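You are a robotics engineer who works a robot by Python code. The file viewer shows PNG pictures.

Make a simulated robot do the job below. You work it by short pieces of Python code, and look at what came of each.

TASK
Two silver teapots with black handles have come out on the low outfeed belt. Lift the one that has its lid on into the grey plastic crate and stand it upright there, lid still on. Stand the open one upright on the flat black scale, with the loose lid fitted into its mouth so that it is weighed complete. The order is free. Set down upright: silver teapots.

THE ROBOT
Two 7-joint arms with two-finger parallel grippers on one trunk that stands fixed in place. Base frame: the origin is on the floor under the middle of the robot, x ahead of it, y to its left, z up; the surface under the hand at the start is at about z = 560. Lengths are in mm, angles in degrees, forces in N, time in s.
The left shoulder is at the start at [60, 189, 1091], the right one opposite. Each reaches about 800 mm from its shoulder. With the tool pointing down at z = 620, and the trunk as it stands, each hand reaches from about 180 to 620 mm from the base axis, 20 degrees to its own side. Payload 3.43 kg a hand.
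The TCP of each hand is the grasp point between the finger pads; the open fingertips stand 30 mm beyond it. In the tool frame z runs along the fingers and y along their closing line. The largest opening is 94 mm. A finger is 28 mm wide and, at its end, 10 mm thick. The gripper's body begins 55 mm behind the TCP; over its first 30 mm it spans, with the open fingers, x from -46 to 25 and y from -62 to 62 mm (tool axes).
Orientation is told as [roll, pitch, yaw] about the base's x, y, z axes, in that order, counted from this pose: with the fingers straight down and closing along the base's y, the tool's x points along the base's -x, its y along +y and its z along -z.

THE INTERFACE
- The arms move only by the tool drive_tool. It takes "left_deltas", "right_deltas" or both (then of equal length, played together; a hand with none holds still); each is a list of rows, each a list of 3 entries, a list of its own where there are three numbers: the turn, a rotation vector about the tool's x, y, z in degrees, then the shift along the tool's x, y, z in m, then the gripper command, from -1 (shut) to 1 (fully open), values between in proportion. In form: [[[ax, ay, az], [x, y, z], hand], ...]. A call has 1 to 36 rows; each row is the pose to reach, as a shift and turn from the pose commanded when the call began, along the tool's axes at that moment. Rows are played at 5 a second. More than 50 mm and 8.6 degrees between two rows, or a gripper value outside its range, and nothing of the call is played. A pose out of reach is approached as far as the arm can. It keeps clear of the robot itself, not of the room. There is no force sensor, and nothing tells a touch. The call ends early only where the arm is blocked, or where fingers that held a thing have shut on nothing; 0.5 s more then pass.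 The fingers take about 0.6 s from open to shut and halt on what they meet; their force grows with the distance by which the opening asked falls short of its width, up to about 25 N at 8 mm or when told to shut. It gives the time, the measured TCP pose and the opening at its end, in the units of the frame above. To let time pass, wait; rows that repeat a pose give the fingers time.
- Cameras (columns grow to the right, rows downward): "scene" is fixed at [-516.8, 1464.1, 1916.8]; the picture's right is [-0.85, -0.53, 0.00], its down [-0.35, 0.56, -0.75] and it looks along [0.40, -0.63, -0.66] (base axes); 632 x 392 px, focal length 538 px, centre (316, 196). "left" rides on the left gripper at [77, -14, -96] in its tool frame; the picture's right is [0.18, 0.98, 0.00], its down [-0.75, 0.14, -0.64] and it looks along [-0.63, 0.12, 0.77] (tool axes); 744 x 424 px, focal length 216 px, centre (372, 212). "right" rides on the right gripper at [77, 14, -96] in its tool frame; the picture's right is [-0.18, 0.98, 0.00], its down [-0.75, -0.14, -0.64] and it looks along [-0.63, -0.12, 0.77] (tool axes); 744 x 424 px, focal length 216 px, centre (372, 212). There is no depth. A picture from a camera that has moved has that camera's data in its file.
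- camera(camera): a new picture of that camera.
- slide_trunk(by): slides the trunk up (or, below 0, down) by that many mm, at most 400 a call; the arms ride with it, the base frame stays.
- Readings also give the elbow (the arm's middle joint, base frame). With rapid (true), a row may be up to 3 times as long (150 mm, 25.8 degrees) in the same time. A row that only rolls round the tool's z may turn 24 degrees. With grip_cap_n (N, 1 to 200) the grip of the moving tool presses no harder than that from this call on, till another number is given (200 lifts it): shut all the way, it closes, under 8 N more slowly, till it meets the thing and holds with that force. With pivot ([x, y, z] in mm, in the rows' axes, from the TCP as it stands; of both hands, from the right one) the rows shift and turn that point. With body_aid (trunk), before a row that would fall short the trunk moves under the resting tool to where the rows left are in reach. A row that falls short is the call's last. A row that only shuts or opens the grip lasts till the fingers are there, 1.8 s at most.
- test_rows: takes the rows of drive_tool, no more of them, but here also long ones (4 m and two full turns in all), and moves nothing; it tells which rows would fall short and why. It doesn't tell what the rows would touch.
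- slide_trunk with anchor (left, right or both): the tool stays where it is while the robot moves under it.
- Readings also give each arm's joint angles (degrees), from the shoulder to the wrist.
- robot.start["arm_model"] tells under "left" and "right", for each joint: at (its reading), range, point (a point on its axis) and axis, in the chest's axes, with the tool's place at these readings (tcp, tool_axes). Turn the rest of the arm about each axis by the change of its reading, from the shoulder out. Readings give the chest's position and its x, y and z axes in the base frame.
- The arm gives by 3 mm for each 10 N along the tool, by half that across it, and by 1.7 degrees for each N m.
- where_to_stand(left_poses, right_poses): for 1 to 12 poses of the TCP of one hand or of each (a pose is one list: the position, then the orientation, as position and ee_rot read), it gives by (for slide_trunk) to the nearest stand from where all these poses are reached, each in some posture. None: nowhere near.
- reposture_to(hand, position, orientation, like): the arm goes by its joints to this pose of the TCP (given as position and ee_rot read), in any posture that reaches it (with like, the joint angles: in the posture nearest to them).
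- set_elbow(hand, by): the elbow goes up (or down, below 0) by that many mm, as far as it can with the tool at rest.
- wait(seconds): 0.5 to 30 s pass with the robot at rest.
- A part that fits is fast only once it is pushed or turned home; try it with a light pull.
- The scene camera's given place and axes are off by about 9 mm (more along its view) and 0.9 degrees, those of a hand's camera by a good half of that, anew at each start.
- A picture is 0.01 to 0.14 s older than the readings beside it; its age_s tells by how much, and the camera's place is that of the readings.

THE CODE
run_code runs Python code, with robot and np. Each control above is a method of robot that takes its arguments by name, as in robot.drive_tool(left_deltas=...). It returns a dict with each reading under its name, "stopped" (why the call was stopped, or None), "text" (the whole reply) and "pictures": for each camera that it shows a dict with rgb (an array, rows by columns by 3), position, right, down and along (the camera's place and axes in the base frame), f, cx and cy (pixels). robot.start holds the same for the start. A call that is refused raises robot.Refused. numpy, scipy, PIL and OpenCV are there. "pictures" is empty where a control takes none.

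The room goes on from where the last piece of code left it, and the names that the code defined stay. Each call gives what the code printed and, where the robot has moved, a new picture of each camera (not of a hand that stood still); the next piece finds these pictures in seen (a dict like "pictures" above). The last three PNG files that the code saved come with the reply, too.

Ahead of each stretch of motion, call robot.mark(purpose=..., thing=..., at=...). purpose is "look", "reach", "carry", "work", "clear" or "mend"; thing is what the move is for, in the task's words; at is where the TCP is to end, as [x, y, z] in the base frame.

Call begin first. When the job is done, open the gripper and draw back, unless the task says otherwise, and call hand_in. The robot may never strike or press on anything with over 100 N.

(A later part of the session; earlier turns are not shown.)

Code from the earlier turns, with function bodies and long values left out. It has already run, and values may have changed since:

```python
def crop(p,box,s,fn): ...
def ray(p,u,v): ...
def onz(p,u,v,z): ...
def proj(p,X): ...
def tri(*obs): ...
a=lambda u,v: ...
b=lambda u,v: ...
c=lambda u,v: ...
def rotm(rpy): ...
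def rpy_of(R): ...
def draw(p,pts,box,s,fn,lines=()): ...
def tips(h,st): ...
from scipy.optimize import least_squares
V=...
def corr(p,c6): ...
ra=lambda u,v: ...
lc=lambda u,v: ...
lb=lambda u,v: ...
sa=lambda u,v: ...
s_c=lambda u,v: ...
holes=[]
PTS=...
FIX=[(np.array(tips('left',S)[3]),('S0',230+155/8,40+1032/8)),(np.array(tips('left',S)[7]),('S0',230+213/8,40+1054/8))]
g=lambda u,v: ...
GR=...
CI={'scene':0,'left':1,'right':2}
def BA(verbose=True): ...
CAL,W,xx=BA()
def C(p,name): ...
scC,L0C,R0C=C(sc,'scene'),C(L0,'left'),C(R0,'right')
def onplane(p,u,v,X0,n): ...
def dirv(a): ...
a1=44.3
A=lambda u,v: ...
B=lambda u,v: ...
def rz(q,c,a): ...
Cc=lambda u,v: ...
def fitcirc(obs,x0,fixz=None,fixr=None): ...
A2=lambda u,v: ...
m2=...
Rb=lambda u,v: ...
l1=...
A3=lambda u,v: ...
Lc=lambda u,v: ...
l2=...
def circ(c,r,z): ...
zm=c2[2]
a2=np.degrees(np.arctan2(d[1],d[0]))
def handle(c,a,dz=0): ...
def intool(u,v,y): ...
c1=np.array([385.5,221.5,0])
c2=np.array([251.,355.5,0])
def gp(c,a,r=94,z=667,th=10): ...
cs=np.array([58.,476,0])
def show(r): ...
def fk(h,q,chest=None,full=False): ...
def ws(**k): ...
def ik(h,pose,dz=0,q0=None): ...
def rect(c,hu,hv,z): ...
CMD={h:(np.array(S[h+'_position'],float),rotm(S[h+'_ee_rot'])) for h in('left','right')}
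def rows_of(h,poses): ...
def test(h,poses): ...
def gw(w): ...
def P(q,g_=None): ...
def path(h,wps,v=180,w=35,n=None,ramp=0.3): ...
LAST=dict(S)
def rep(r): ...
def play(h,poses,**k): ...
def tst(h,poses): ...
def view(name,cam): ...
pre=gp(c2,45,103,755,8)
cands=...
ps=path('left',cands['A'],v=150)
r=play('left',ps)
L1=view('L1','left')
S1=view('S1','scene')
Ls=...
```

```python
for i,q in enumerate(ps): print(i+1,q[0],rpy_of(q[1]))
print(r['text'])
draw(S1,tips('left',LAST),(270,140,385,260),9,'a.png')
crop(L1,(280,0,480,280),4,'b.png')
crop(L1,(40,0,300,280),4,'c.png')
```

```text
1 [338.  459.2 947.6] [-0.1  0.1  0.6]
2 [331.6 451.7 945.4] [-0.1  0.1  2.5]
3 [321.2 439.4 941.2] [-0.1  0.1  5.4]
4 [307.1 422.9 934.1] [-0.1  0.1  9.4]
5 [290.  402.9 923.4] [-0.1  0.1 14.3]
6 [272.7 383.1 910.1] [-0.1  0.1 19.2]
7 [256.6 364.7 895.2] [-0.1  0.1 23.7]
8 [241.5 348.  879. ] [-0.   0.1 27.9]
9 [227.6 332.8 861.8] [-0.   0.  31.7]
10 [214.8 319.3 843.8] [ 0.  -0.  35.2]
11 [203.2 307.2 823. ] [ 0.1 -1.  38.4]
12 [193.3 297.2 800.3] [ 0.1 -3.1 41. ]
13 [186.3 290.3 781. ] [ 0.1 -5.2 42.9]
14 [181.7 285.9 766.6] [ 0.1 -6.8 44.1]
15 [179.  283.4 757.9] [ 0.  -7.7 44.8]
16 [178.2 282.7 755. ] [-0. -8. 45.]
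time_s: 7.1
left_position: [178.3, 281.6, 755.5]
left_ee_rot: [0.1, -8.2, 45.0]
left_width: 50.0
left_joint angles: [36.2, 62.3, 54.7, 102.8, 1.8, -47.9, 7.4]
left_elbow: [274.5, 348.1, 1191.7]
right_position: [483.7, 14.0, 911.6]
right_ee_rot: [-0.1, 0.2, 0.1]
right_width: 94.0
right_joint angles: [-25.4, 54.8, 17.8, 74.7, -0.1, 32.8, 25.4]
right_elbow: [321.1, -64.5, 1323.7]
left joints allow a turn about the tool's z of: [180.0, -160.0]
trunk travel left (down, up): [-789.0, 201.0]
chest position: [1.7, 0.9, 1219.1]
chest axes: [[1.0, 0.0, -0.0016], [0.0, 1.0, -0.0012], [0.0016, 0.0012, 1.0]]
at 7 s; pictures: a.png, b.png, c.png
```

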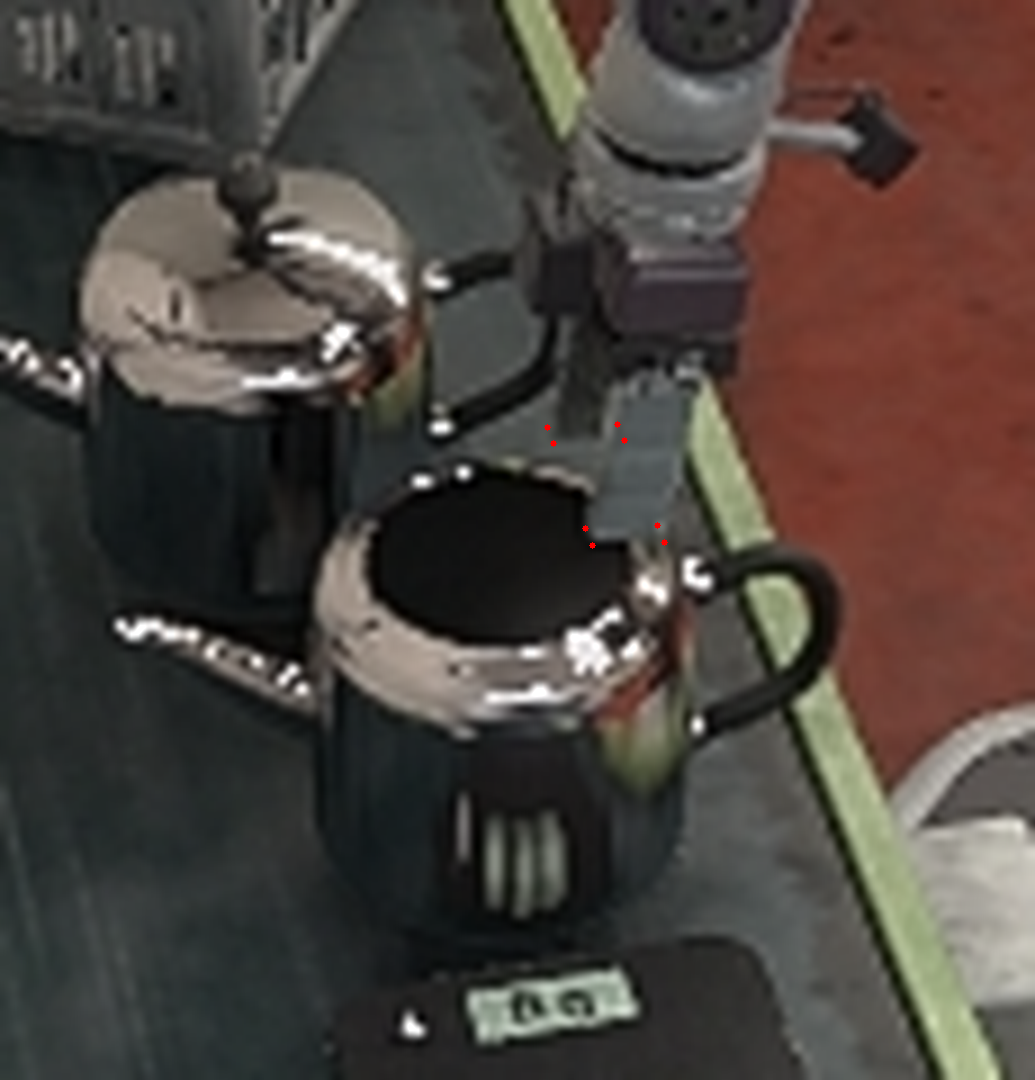

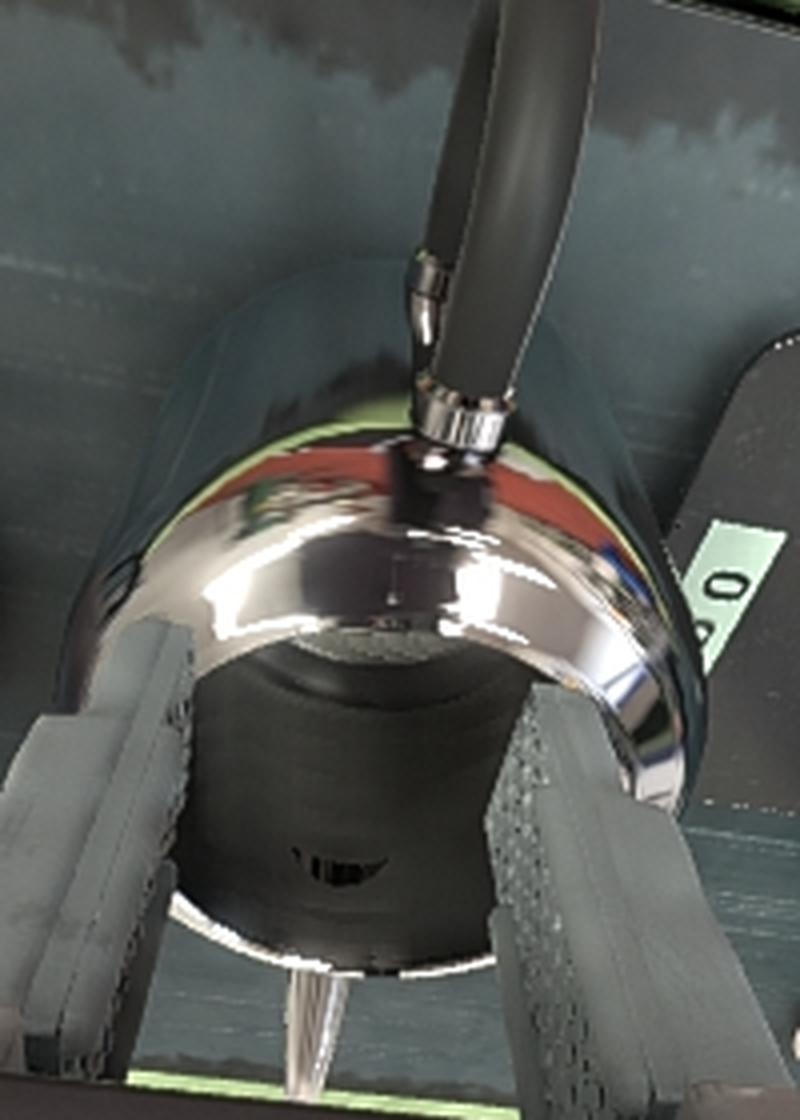

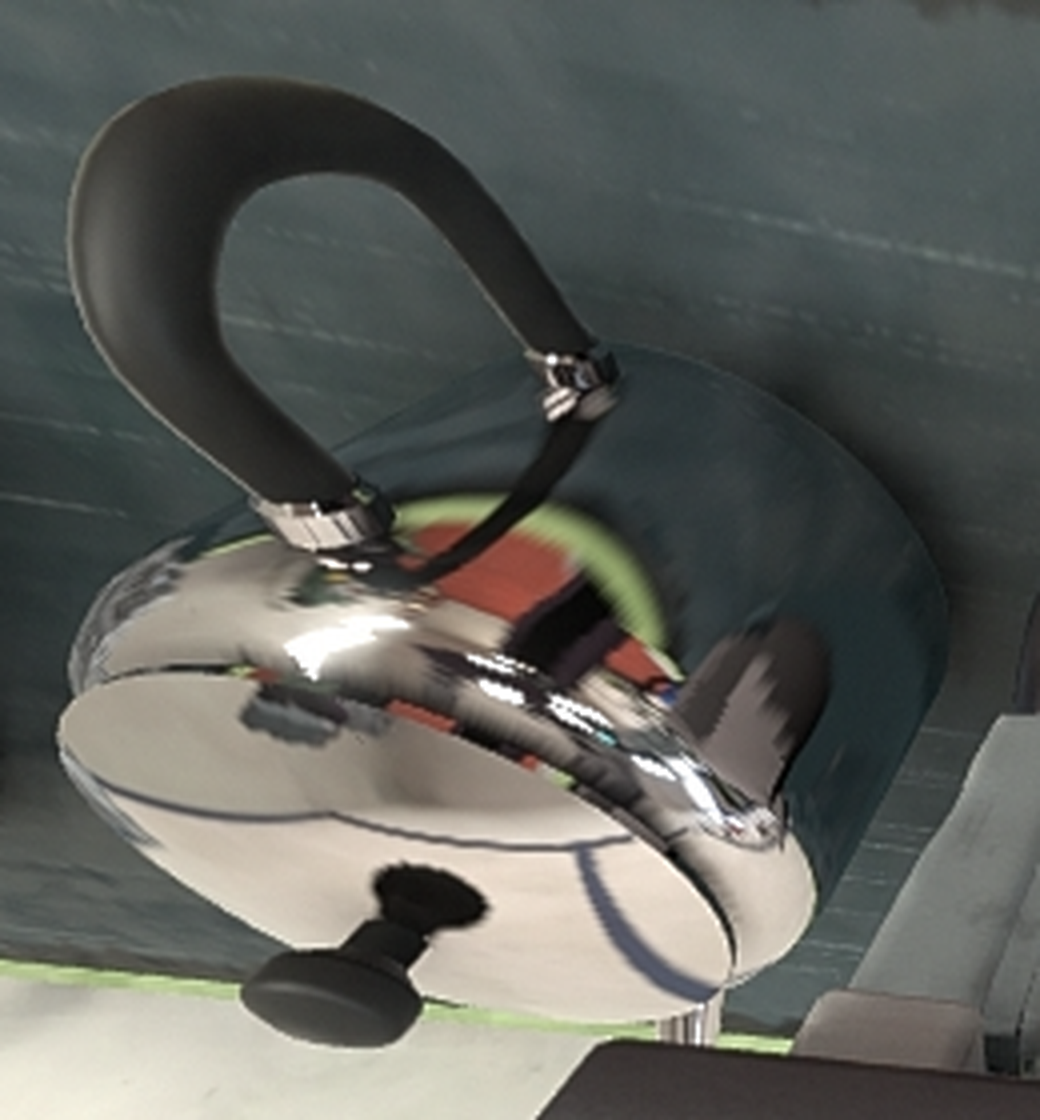

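```python
l1b=lambda u,v:('L1',280+u/4,v/4);l1c=lambda u,v:('L1',40+u/4,v/4);s1a=lambda u,v:('S1',270+u/9,140+v/9)
PTS['knob1'].append(l1c(332,996));PTS['h1top']=[lb(352,176),l1c(323,515)]
PTS['knob2']=[('S0',245+388/14,298+282/14),('L1',512.3,269.3)]
PTS['disp1']=[l1b(713,521),s1a(623,968)];PTS['disp2']=[l1b(786,532),s1a(639,1012)]
PTS['logo1']=[('L1',586.5,160.5),sa(659,802)];PTS['logo2']=[('L1',560.5,183.5),sa(591,812)]
PTS['cr_h2top']=[l1b(464,412),s1a(697,582)]
def nm(obs):
    d={id(scC):'S0',id(L0C):'L0',id(R0C):'R0'};return [(d[id(p)],u,v) for p,u,v in obs]
# circles: name -> (centre key, z key, r key, observations)
CIR={'lid1':('c1','zl','rl',nm(l1)+[l1c(*q) for q in [(58,735),(80,692),(140,673),(220,672),(450,732),(580,795),(660,853),(712,910),(731,965),(715,1000),(660,1018),(580,1020)]]),
 'm2old':('c2o','zm','rm',nm(m2)[12:]),
 'm2':('c2','zm','rm',[l1b(*q) for q in [(200,680),(250,650),(310,633),(380,628),(450,638),(520,667),(180,895),(230,935),(300,963),(370,972),(440,968),(490,955)]]),
 'm2s':('c2','zm','rs',[s1a(*q) for q in [(368,550),(395,503),(450,476),(500,470),(560,482),(632,570),(605,618),(550,641),(500,645),(440,632),(390,598)]]),
 'm2olds':('c2o','zm','rs',nm(m2)[:12]),
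 'lid2':('cl','zl2','rl',nm(l2))}
CP={'c1':[385,221],'c2o':[251,355],'c2':[200,325],'cl':[124,748],'zl':[711],'rl':[60.5],'zm':[708],'rm':[51],'rs':[50],'zl2':[574]}
TIE={'knob1':'c1','knob2':'cl'}
def BA(verbose=True,extra=None):
    names=list(PTS);ck=list(CP)
    x0=np.r_[CAL.ravel(),xx[18:31],np.concatenate([tri(*[(C(V[o[0]][0],V[o[0]][1]),o[1],o[2]) for o in PTS[n]])[0] for n in names]),np.concatenate([CP[k] for k in ck])]
    def cp(x):
        i=31+3*len(names);D={}
        for k in ck: D[k]=x[i:i+len(CP[k])];i+=len(CP[k])
        return D
    def res(x,rep=False):
        C_=x[:18].reshape(3,6);r=[C_[0]/[7,7,12,.7,.7,.7],C_[1]/[3,3,4,.4,.4,.4],C_[2]/[3,3,4,.4,.4,.4]]
        cams={k:corr(v[0],C_[CI[v[1]]]) for k,v in V.items()}
        sx,sz,y1,y2=x[18:22];tx,ty,tz=x[22:25]
        r.append(np.array([(tx-14)/1,(ty-49)/2,(tz-30)/1.0]))
        for k,G in GR.items():
            _,_,R,p=V[k]
            X=np.array([[sx,-y2,sz],[sx,-y1,sz],[sx,y1,sz],[sx,y2,sz],[tx,-ty,tz],[-tx,-ty,tz],[tx,ty,tz],[-tx,ty,tz]])
            e=proj(cams[k],X@R.T+p)-np.array(G['s']+G['t']);r.append(e.ravel()/0.8)
            if rep:print(k,np.abs(e).max())
        hx,hy,hz,th,d1,d2=x[25:31];e1=dirv(th);e2=dirv(th+90)
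        E=[proj(cams[o[0]],np.array([hx,hy,hz])+i*d1*e1+j*d2*e2)-o[1:] for i,j,o in holes];r.append(np.ravel(E)/0.7)
        if rep:print('holes',np.abs(E).max())
        for X,o in FIX:
            e=proj(cams[o[0]],X)-o[1:];r.append(e/0.7)
            if rep:print('fix',e)
        D=cp(x);Wp={}
        for k,n in enumerate(names):
            X=x[31+3*k:34+3*k];Wp[n]=X;E=np.ravel([proj(cams[o[0]],X)-o[1:] for o in PTS[n]]);r.append(E/(1.3 if n.startswith('cr') else 0.7))
            if n in TIE: r.append((X[:2]-D[TIE[n]])/0.5)
            if rep:print(n,X,E)
        for n,(kc,kz,kr,obs) in CIR.items():
            E=[]
            for o in obs:
                p=cams[o[0]];f=lambda du,dv:np.linalg.norm(onz(p,o[1]+du,o[2]+dv,D[kz][0])[:2]-D[kc])-D[kr][0]
                f0=f(0,0);E.append(f0/np.hypot(f(1,0)-f0,f(0,1)-f0))
            r.append(np.array(E)/0.8)
            if rep:print(n,np.array(E))
        if extra: r.append(np.array(extra(D,Wp)))
        return np.concatenate(r)
    s=least_squares(res,x0,loss='soft_l1',f_scale=2,max_nfev=25)
    if verbose:
        res(s.x,True);print(np.round(s.x[:18].reshape(3,6),2).tolist(),s.x[18:31]);print(cp(s.x))
    return s.x[:18].reshape(3,6),{n:s.x[31+3*k:34+3*k] for k,n in enumerate(names)},s.x,cp(s.x)
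t1=tips('left',LAST)
FIX+= [(np.array(t1[3]),s1a(590,540)),(np.array(t1[7]),s1a(662,538))]
CAL,W,xx,D=BA()
```

```text
L0 0.8244512210375206
R0 1.3006824630676874
holes 0.7886432060190032
fix [-0.1 -0.2]
fix [-0.  0.]
fix [0.  0.1]
fix [ 0.  -0.1]
knob1 [387.1 219.3 739.9] [-0.   0.2  0.   0.2  0.4  0.4]
sp2 [355.  457.5 697.2] [-0.2 -0.  -0.  -0.1]
sp1 [490.4 322.8 698.6] [-0.1 -0.1 -0.  -0. ]
h1top [329.8 166.  681. ] [ 0.2 -0.2 -0.1  0. ]
cr_near [526.3  22.3 729.3] [ 1.  -0.1  0.2  0.9 -0.2 -0.5]
cr_far0 [ 606.3 -333.1  744.8] [ 0.4 -0.3  0.2 -0. ]
knob2 [124.8 749.3 600.6] [-0.1  0.6 -0.3  0.4]
disp1 [115.7 376.6 577.1] [ 0.  -0.  -0.1 -0. ]
disp2 [ 98.2 392.9 577.2] [-0.   0.   0.1  0. ]
logo1 [-13.7 516.1 578.1] [-0.  0.  0.  0.]
logo2 [ 17.  545.1 578. ] [-0.1  0.2  0.6  0.1]
cr_h2top [148.2 268.8 677.1] [ 0. -0. -0. -0.]
lid1 [-0.5 -0.8 -0.3 -0.1  0.2  0.6  1.2 -0.2  0.3 -0.1 -0.9 -0.5  0.7 -0.3
  0.2  0.   0.3  0.1  0.3 -0.1 -0.3 -0.   0.8 -0.1 -0.3]
m2old [ 0.7  1.2  0.7 -0.7 -1.4 -0.8  0.4  1.3  1.2  0.3 -0.7]
m2 [-0.1  0.5  0.3  0.1 -0.4 -1.3 -1.1 -0.3  0.1 -0.   0.2  0.1]
m2s [-0.   0.1  0.   0.  -0.2  0.4  0.7  0.3 -0.  -0.4 -0.7]
m2olds [ 0.4  0.3 -0.3 -0.1 -0.1 -0.1  0.1  0.3  0.  -0.2 -0.4 -0.3]
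lid2 [ 0.2  0.   0.1 -0.2 -0.1 -0.1 -0.1  0.4 -0.1  0.  -0.  -0.1 -0.1 -0.1
  0.1 -0.  -0.   0.1  0.   0.2]
[[-9.45, 2.08, -20.53, 0.2, -0.74, 0.36], [2.79, -2.45, 5.55, 0.14, -0.02, 0.29], [1.23, 0.28, 3.14, -0.41, -0.12, -0.1]] [ 22.7 -64.2  22.6  41.2  13.6  48.4  29.6 634.7   1.4 566.3 -76.2  43.5
  48.7]
{'c1': array([387.2, 219.8]), 'c2o': array([252. , 354.8]), 'c2': array([203.6, 324. ]), 'cl': array([124.8, 749.4]), 'zl': array([709.2]), 'rl': array([61.3]), 'zm': array([706.2]), 'rm': array([52.4]), 'rs': array([49.7]), 'zl2': array([569.7])}
at 7 s; pictures: none, as the robot has not moved
```

```python
def cam(n): return C(V[n][0],V[n][1])
def ob(o): return (cam(o[0]),o[1],o[2])
c1=np.r_[D['c1'],0];c2=np.r_[D['c2'],0]
ang=lambda d:np.degrees(np.arctan2(d[1],d[0]))
print(ang(W['sp1']-c1),ang(c1-W['h1top']),ang(c2-W['cr_h2top']),np.linalg.norm((c2-W['cr_h2top'])[:2]),np.linalg.norm((c1-W['h1top'])[:2]))
a1=43.7;a2=45
print('outer',[rz(ob(l1c(*q)),c1,a1) for q in [(255,492),(150,410),(85,320),(70,200),(120,110),(230,78),(360,100),(470,185),(540,275),(590,345)]])
print('inner',[rz(ob(l1c(*q)),c1,a1) for q in [(355,480),(270,395),(220,320),(222,225),(280,180),(360,178),(430,230),(490,310),(527,355)]])
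print('h2',[onz(*ob(l1b(*q)),z) for q,z in [((480,370),681),((520,210),684),((543,90),682),((550,10),676)]])
HND=np.array([(72,678),(78,680),(92,684),(106,684),(120,676),(130,662),(133,646),(128,626),(113,610),(92,601),(78,597),(72,596)],float)
L1=cam('L1');S1=cam('S1')
Ls=[circ(c2,52,706),circ(c2,73,575),circ(c2,73,645),circ(c2,73,680),circ(c1,73,575),circ(c1,73,680),circ(c1,61.3,709),handle(c1,a1),handle(c2,a2)]
draw(L1,[W['knob1']],(0,0,744,300),2.4,'a.png',Ls)
draw(S1,[],(270,140,385,260),8,'b.png',Ls)
for t_ in (0,4,8):
    print(t_,'L',ws(left_poses=[gp(c2,a2,92,668,t_),gp(c2,a2,96,740,t_)]),'R',ws(right_poses=[gp(c2,a2,92,668,t_),gp(c2,a2,96,740,t_)]),
      test('left',[gp(c2,a2,96,735,t_),gp(c2,a2,92,668,t_),gp(c2,a2,92,715,t_)]))
```

```text
44.93518222360984 43.16312664656724 44.84850068849893 78.23485340489451 78.68835870643615
outer [array([ 86.7, 688.3]), array([103.2, 694.2]), array([116.1, 693.7]), array([129.1, 684.6]), array([137.4, 670. ]), array([138.9, 650. ]), array([133.2, 627.1]), array([117. , 609.8]), array([ 97.7, 600.4]), array([ 80. , 593.1])]
inner [array([ 80.5, 670.5]), array([ 98.5, 675.5]), array([110.6, 675.5]), array([121.9, 665.6]), array([125.4, 651.3]), array([122.8, 635.4]), array([112.3, 625.3]), array([ 95.8, 619.4]), array([ 84.8, 614.7])]
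h2 [array([142.1, 263.2, 681. ]), array([126.8, 246.9, 684. ]), array([118.3, 237.4, 682. ]), array([113.7, 231.8, 676. ])]
0 L 0.0 R None every row is in reach
4 L 0.0 R None every row is in reach
8 L 0.0 R None every row is in reach
at 7 s; pictures: scene, a.png, b.png
```

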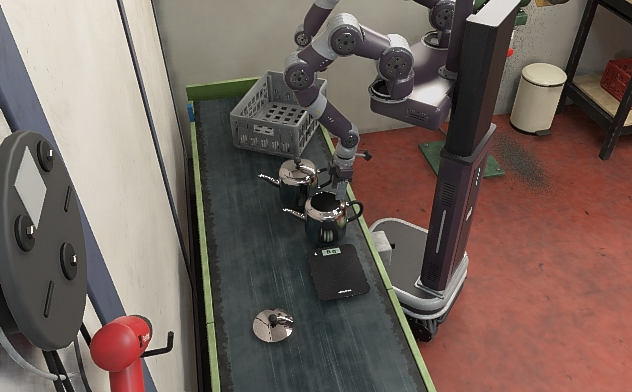

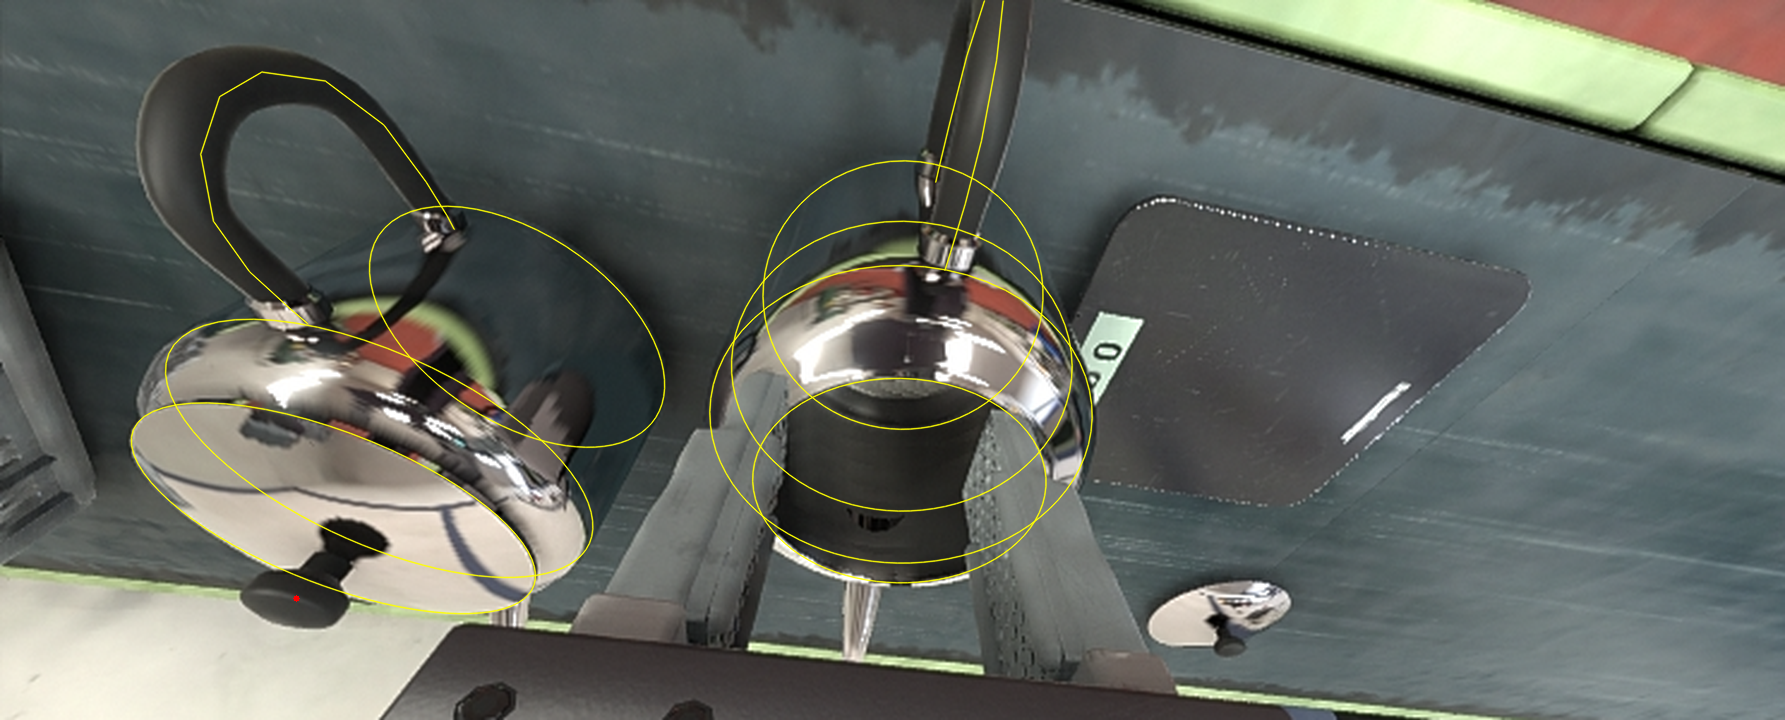

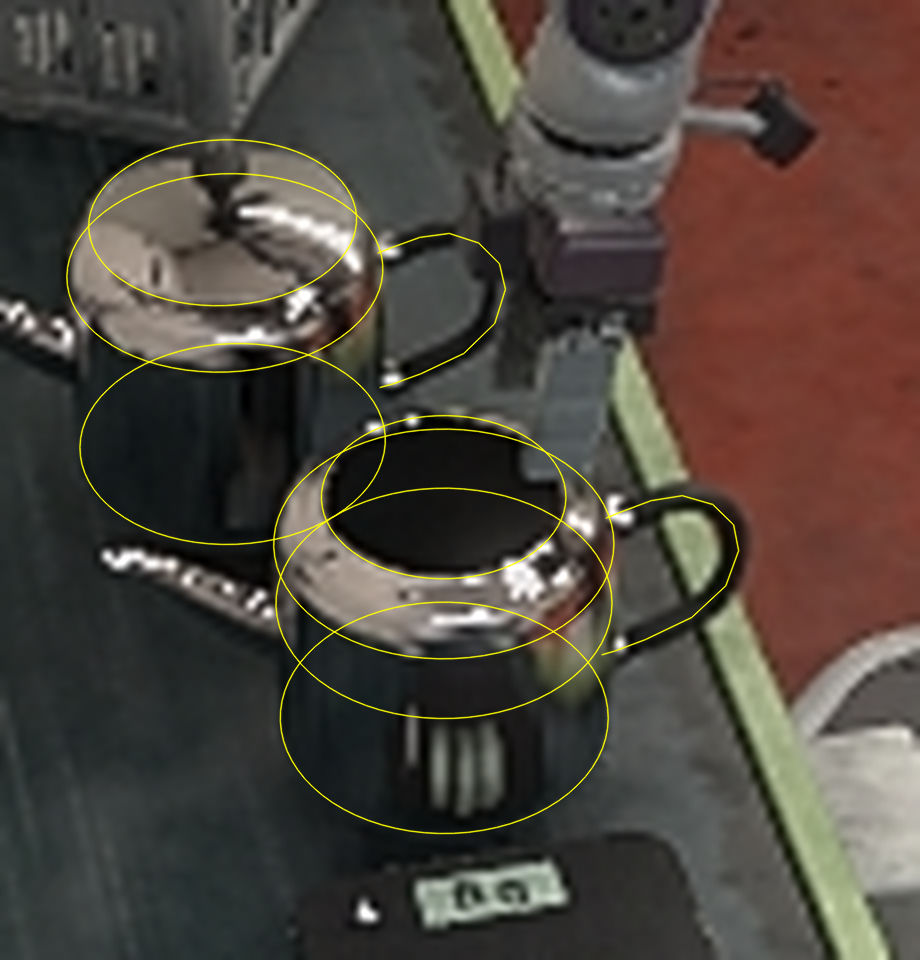

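```python
G2=gp(c2,45,92,668,8)
robot.mark(purpose='reach',thing='open silver teapot (handle)',at=[float(x) for x in G2[:3]])
ps=path('left',[P(gp(c2,45,88,735,8),gw(47)),P(gp(c2,45,94,700,8),gw(44)),P(G2,gw(44))],v=90)
t_=tst('left',ps);print(len(ps),t_)
if 'every' in t_:
    r=play('left',ps)
    L2=view('L2','left');S2=view('S2','scene')
    draw(L2,[],(150,0,600,330),3,'a.png',Ls)
    draw(S2,tips('left',LAST),(270,140,385,260),8,'b.png',[circ(c2,52,706)])
```

```text
10 every row is in reach
t 9.4 stopped None
left [141.0, 257.8, 668.0] [0.1, -8.0, 44.9] 42.8 [39.6, 83.4, 56.2, 83.4, 1.1, -51.0, 4.6] err [ 2.4 -1.1  0. ]
right [483.7, 13.9, 911.6] [-0.1, 0.2, 0.1] 94.0 [-25.4, 54.8, 17.8, 74.7, -0.1, 32.8, 25.4] err [0.7 0.7 1.5]
chest [1.7, 0.8, 1219.1]
at 9 s; pictures: scene, left, a.png, b.png
```

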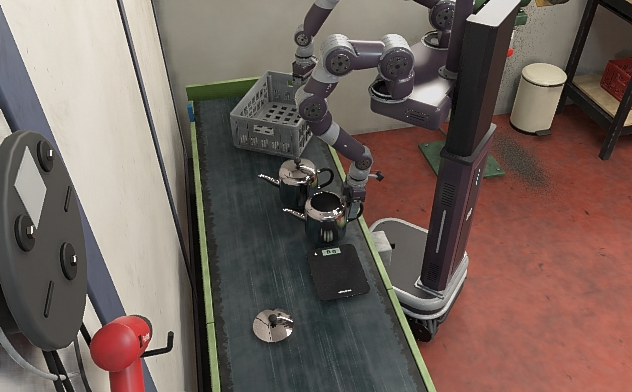

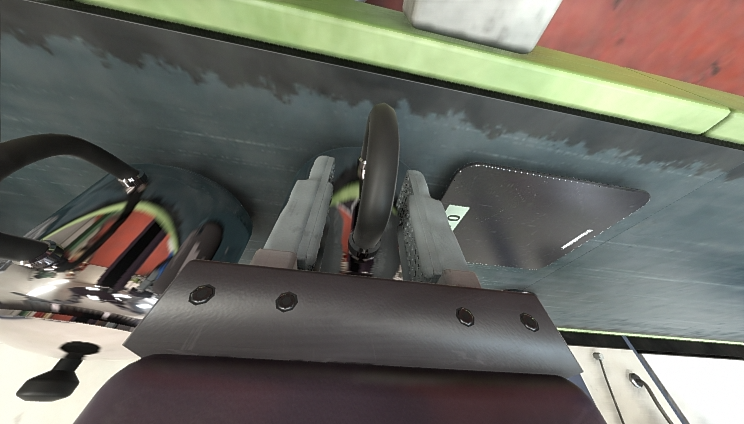

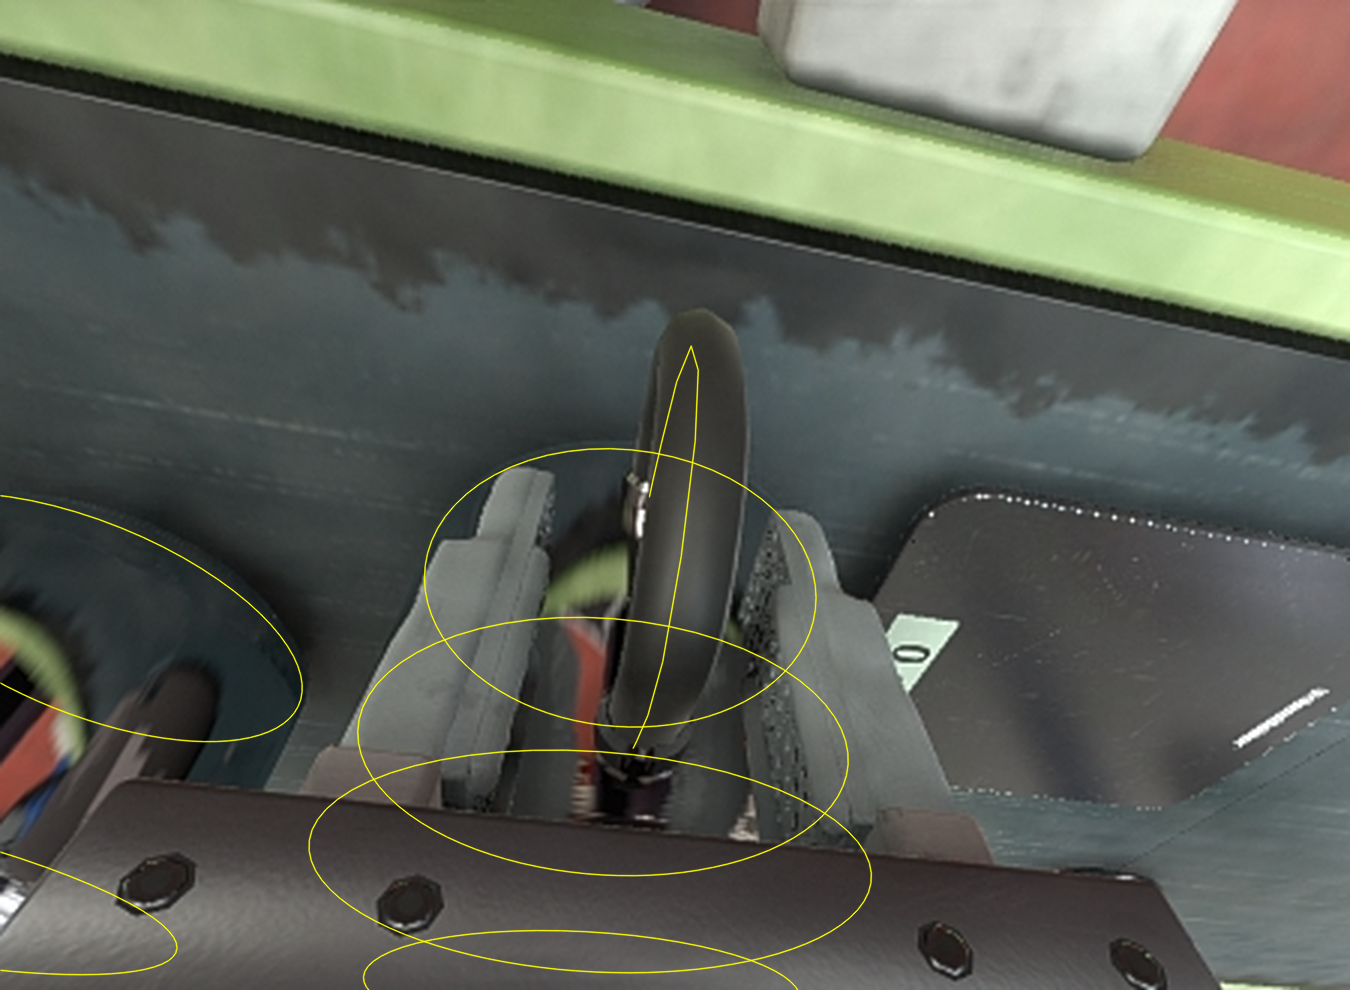

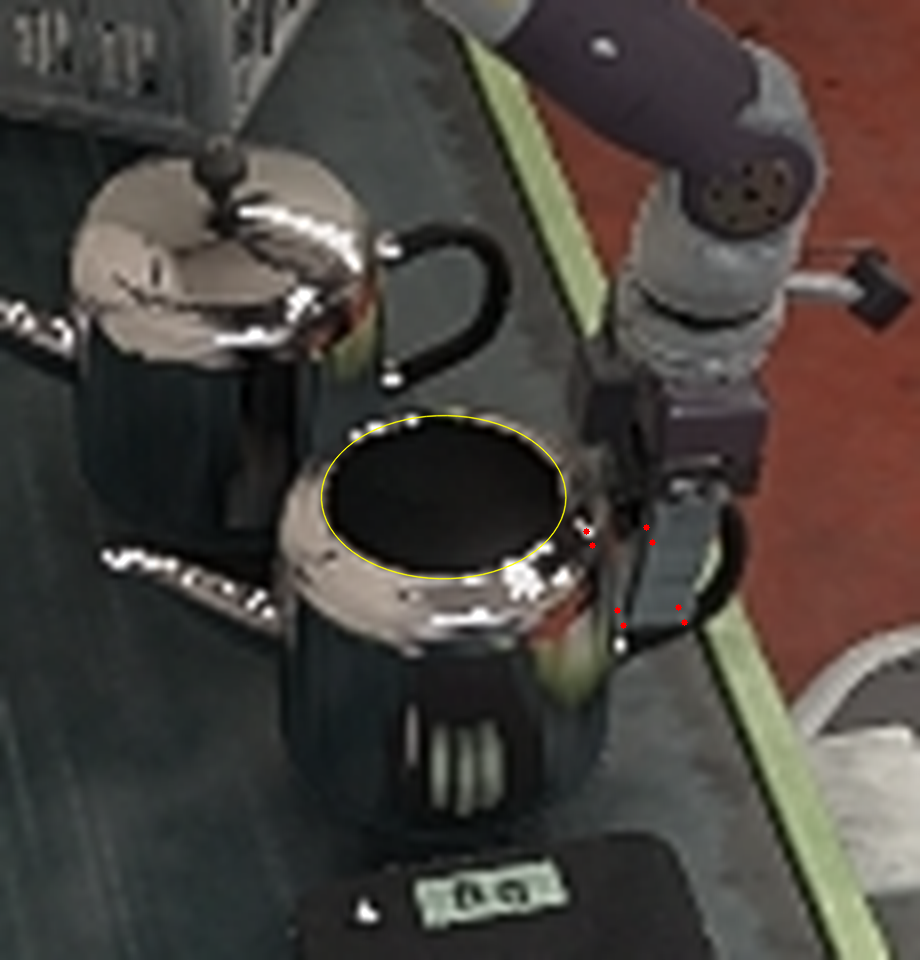

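```python
p,R=CMD['left'];p2=p+dirv(135)*2.0
r=play('left',[(p+dirv(135)*1.3,R,gw(30)),(p2,R,gw(18)),(p2,R,-1)])
L3=view('L3','left');S3=view('S3','scene')
draw(L3,[],(250,60,500,300),4,'a.png',[handle(c2,a2),circ(c2,73,575)])
draw(S3,tips('left',LAST),(270,140,385,260),8,'b.png',[circ(c2,52,706)])
```

```text
t 11.0 stopped None
left [139.6, 258.7, 668.5] [0.1, -7.9, 44.9] 18.2 [41.0, 83.4, 56.2, 83.4, 0.8, -51.0, 3.3] err [ 2.4 -1.7  0.5]
right [483.7, 13.9, 911.6] [-0.1, 0.2, 0.1] 94.0 [-25.4, 54.8, 17.8, 74.7, -0.1, 32.8, 25.4] err [0.7 0.7 1.5]
chest [1.7, 0.7, 1219.1]
at 11 s; pictures: scene, left, a.png, b.png
```

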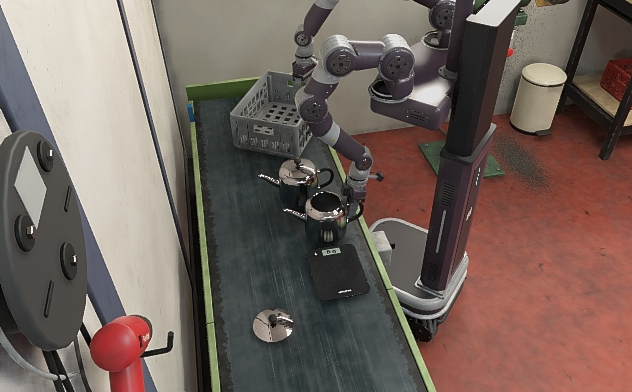

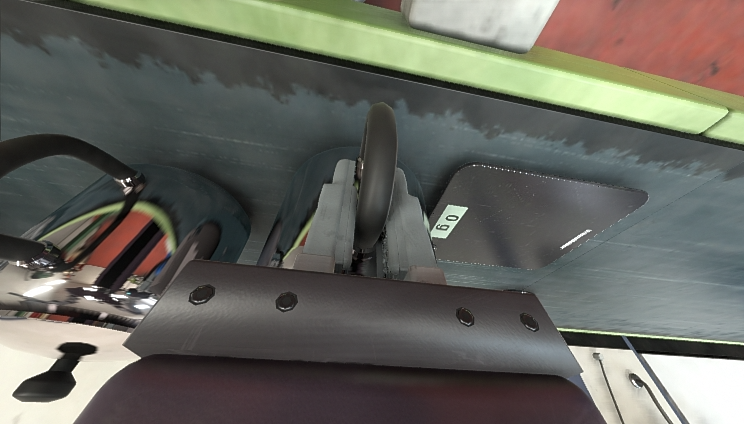

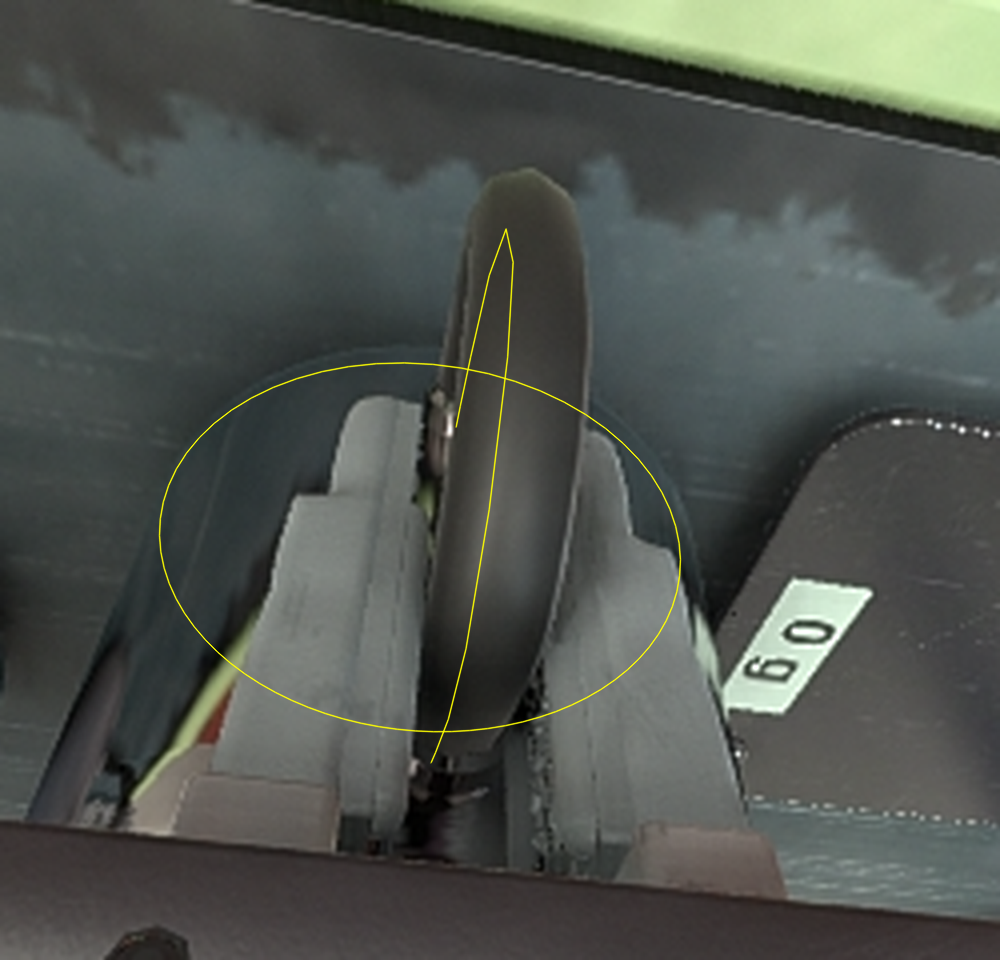

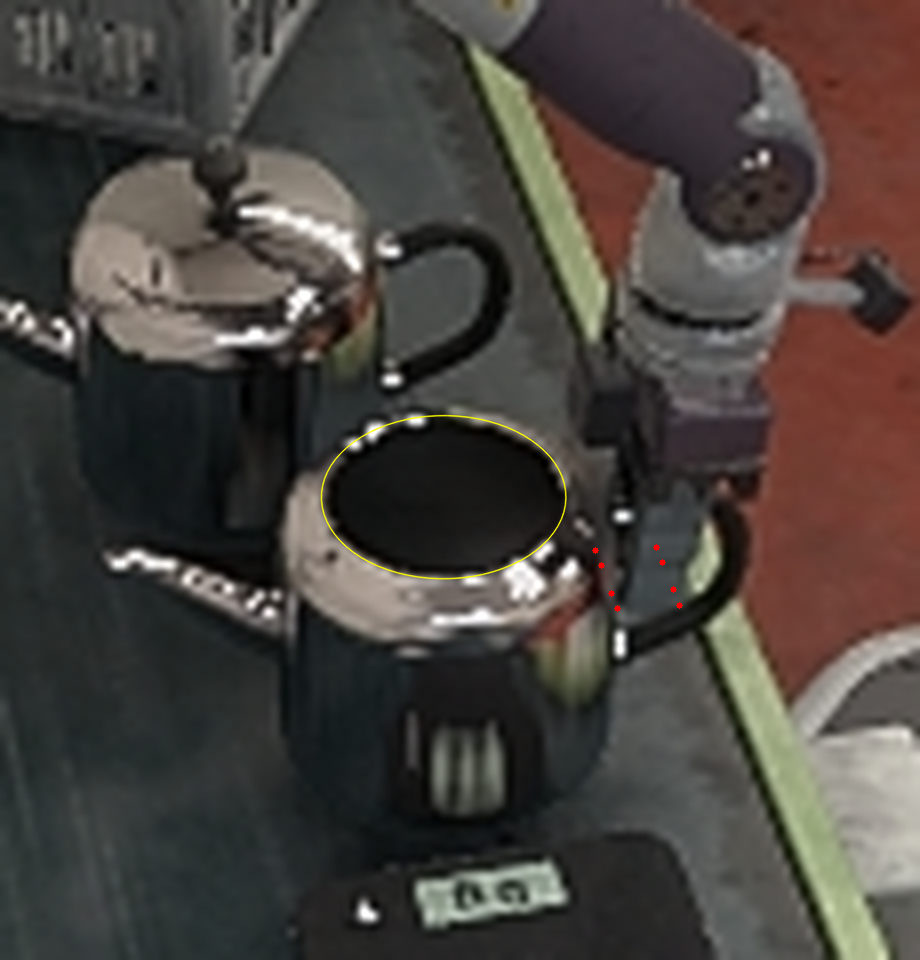

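```python
S0=cam('S0')
SQ=np.array([onz(*ob(sa(*q)),578) for q in [(432,606),(668,564),(757,808),(500,855)]]);print(SQ,SQ.mean(0),'button',onz(*ob(sa(479,620)),578),'disp',[onz(*ob(sa(*q)),578) for q in [(516,629),(607,612)]])
cs=SQ.mean(0)+dirv(134.4)*15;cs[2]=0;print(cs)
GR2=(np.array(LAST['left_position']),rotm(LAST['left_ee_rot']))
robot.mark(purpose='carry',thing='open silver teapot',at=[float(x) for x in gp(cs,70,92,688,8)[:3]])
p,R=CMD['left']
ps=path('left',[(p+[0,0,50]+dirv(70)*6,R,-1)],v=60)
t_=tst('left',ps);print(len(ps),t_)
if 'every' in t_:
    r=play('left',ps)
    L4=view('L4','left');S4=view('S4','scene')
    def carried(X,G,h='left'):
        p=np.array(LAST[h+'_position']);R=rotm(LAST[h+'_ee_rot']);return (np.array(X)-G[0])@G[1]@R.T+p
    def potlines(c,a): return [circ(c,52,706),circ(c,73,575),handle(c,a),np.array([c+dirv(a)*73+[0,0,645],c+dirv(a)*146+[0,0,698]])]
    Lc_=[carried(x,GR2) for x in potlines(c2,a2)]
    draw(L4,[],(250,60,500,300),4,'a.png',Lc_[1:3])
    draw(S4,[],(270,140,385,260),8,'b.png',Lc_)
```

```text
[[201.3 451.1 578. ]
 [ 84.2 332.  578. ]
 [-68.6 487.7 578. ]
 [ 49.5 604.8 578. ]] [ 66.6 468.9 578. ] button [167.1 445.1 578. ] disp [array([141.4, 438.8, 578. ]), array([ 97.1, 393. , 578. ])]
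[ 56.1 479.6   0. ]
6 every row is in reach
t 13.0 stopped None
left [139.8, 263.5, 717.7] [0.0, -7.7, 45.0] 18.2 [43.0, 72.2, 58.9, 94.1, 0.3, -53.1, 1.8] err [ 0.6 -2.5 -0.3]
right [483.9, 13.9, 911.5] [-0.1, 0.2, 0.1] 94.0 [-25.4, 54.7, 17.8, 74.7, 0.0, 32.8, 25.4] err [0.9 0.7 1.4]
chest [1.9, 1.0, 1219.1]
at 13 s; pictures: scene, left, a.png, b.png
```

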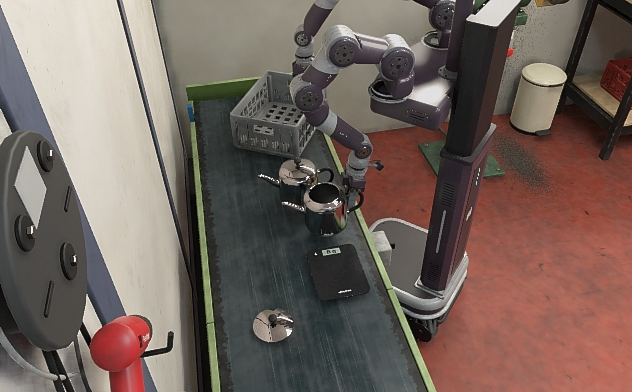

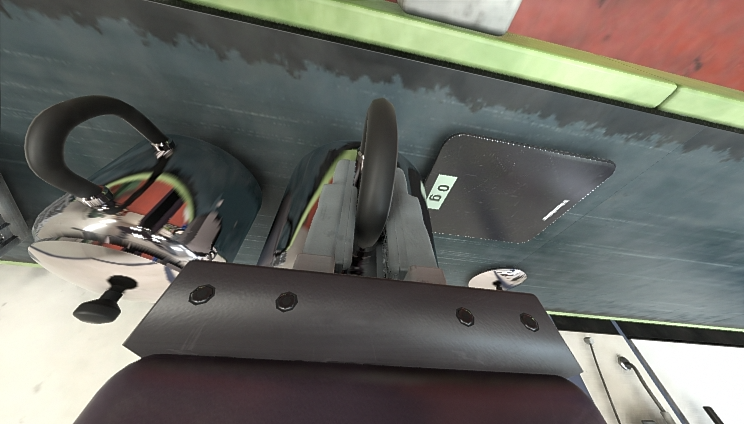

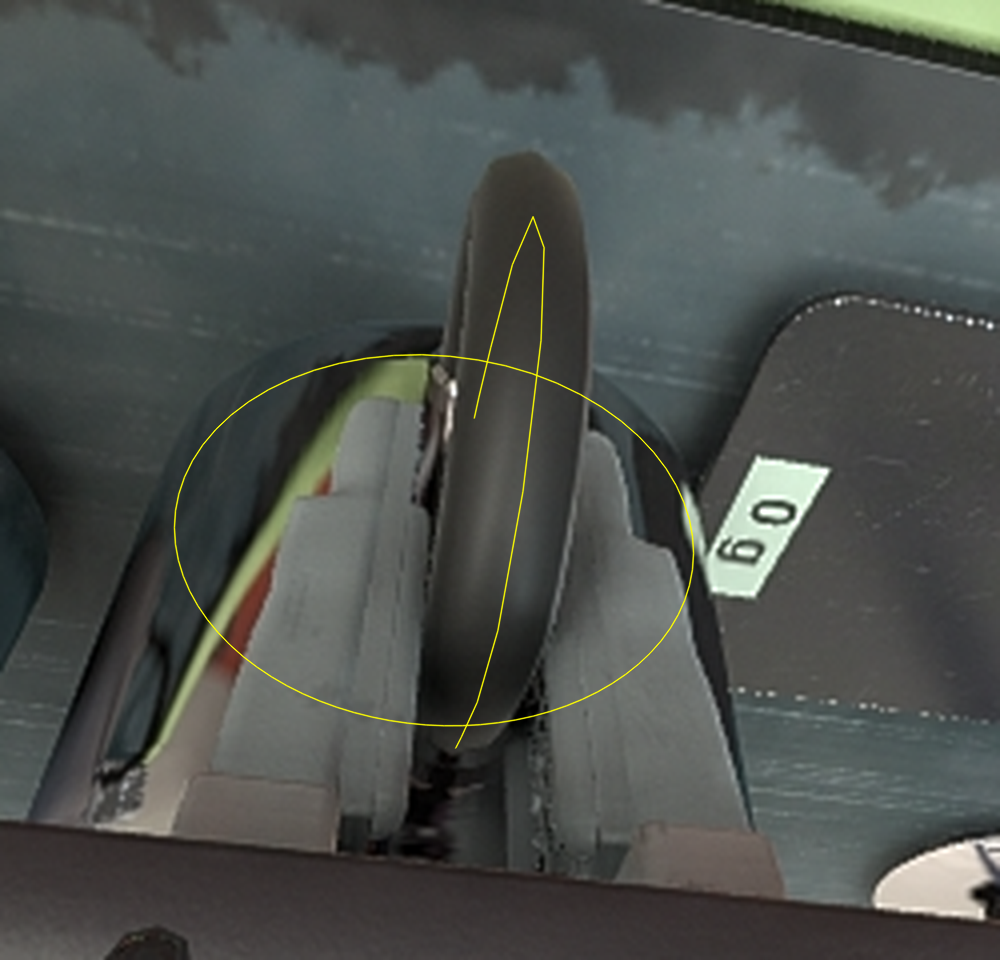

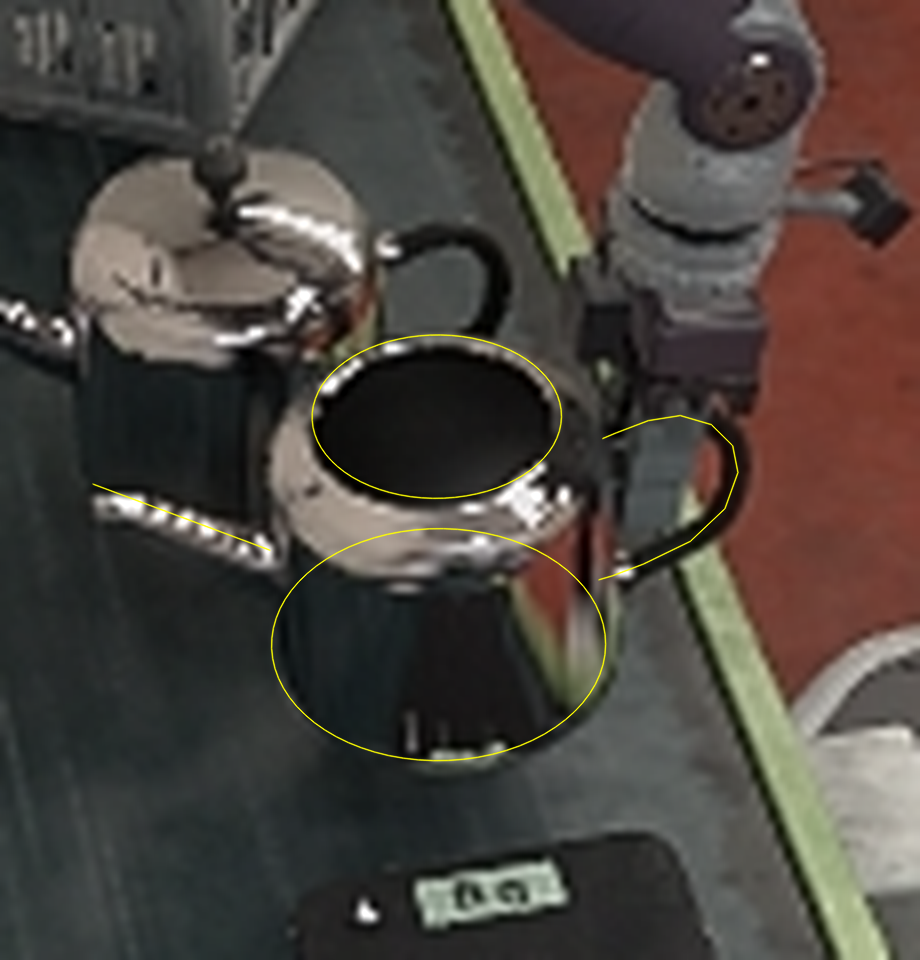

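```python
from scipy.ndimage import map_coordinates, gaussian_filter
def sweep(pa,pb,box,zs,sig=4):
    ga=pa['rgb'].astype(float).mean(2);gb=pb['rgb'].astype(float).mean(2)
    u,v=np.meshgrid(np.arange(box[0],box[2])+.5,np.arange(box[1],box[3])+.5)
    d=pa['along']+(u[...,None]-pa['cx'])/pa['f']*pa['right']+(v[...,None]-pa['cy'])/pa['f']*pa['down']
    hp=lambda I:gaussian_filter(I,0.8)-gaussian_filter(I,sig)
    Ia=hp(ga[box[1]:box[3],box[0]:box[2]]);best=(-1,)
    for z in zs:
        X=pa['position']+d*((z-pa['position'][2])/d[...,2:3]);q=proj(pb,X)-.5
        for du in(-1,0,1):
            Ib=hp(map_coordinates(gb,[q[...,1],q[...,0]+du],order=1,mode='nearest'))
            best=max(best,(round(float(np.corrcoef(Ia.ravel(),Ib.ravel())[0,1]),2),float(z),du))
    return best
zs=np.arange(540,600,0.5)
for A_,B_ in (('L3','L4'),('L3','L1')):
    print(A_,B_,'belt',[sweep(cam(A_),cam(B_),b_,zs) for b_ in [(420,100,520,145),(520,130,640,165),(240,75,340,115)]],'scale',[sweep(cam(A_),cam(B_),b_,zs) for b_ in [(440,200,470,226),(555,222,600,254)]])
print('scene belt',[sweep(cam('L1'),cam('S0'),b_,zs,8) for b_ in [(440,25,560,70),(560,60,720,105)]])
print('L0/S0 belt',[sweep(cam('L0'),cam('S0'),b_,zs,6) for b_ in [(380,70,480,125),(480,40,560,85)]])
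```

```text
L3 L4 belt [(0.86, 554.0, -1), (0.91, 559.0, -1), (0.86, 546.0, -1)] scale [(0.91, 575.0, -1), (0.98, 577.0, -1)]
L3 L1 belt [(0.94, 557.5, -1), (0.97, 559.0, -1), (0.88, 556.5, -1)] scale [(0.93, 577.0, -1), (0.97, 577.0, -1)]
scene belt [(0.73, 560.0, -1), (0.79, 559.0, -1)]
L0/S0 belt [(0.93, 559.5, 0), (0.95, 560.0, 0)]
at 13 s; pictures: none, as the robot has not moved
```

```python
ps=path('left',[P(gp((c2+cs)/2+[6,6,0],58,92,724,10),-1),P(gp(cs+dirv(-45)*12,69,92,714,11),-1),P(gp(cs,70,92,696,11),-1)],v=90,w=18)
t_=tst('left',ps);print(len(ps),t_)
if 'every' in t_:
    r=play('left',ps)
    L5=view('L5','left');S5=view('S5','scene')
    Lc_=[x+[0,0,18] for x in potlines(cs,70)]
    draw(L5,[],(150,0,600,300),3,'a.png',Lc_[1:3]+[np.vstack([SQ,SQ[:1]])])
    draw(S5,[],(280,195,395,315),8,'b.png',Lc_)
```

```text
15 every row is in reach
t 16.2 stopped None
left [25.8, 391.8, 697.5] [-0.1, -10.9, 70.4] 18.2 [106.4, 72.2, 49.4, 86.5, -10.7, -37.6, -27.0] err [ 1.2 -1.4  1.5]
right [483.4, 14.1, 911.8] [-0.1, 0.2, 0.1] 94.0 [-25.3, 54.8, 17.7, 74.6, 0.0, 32.8, 25.2] err [0.4 0.9 1.7]
chest [0.9, 3.2, 1218.6]
at 16 s; pictures: scene, left, a.png, b.png
```

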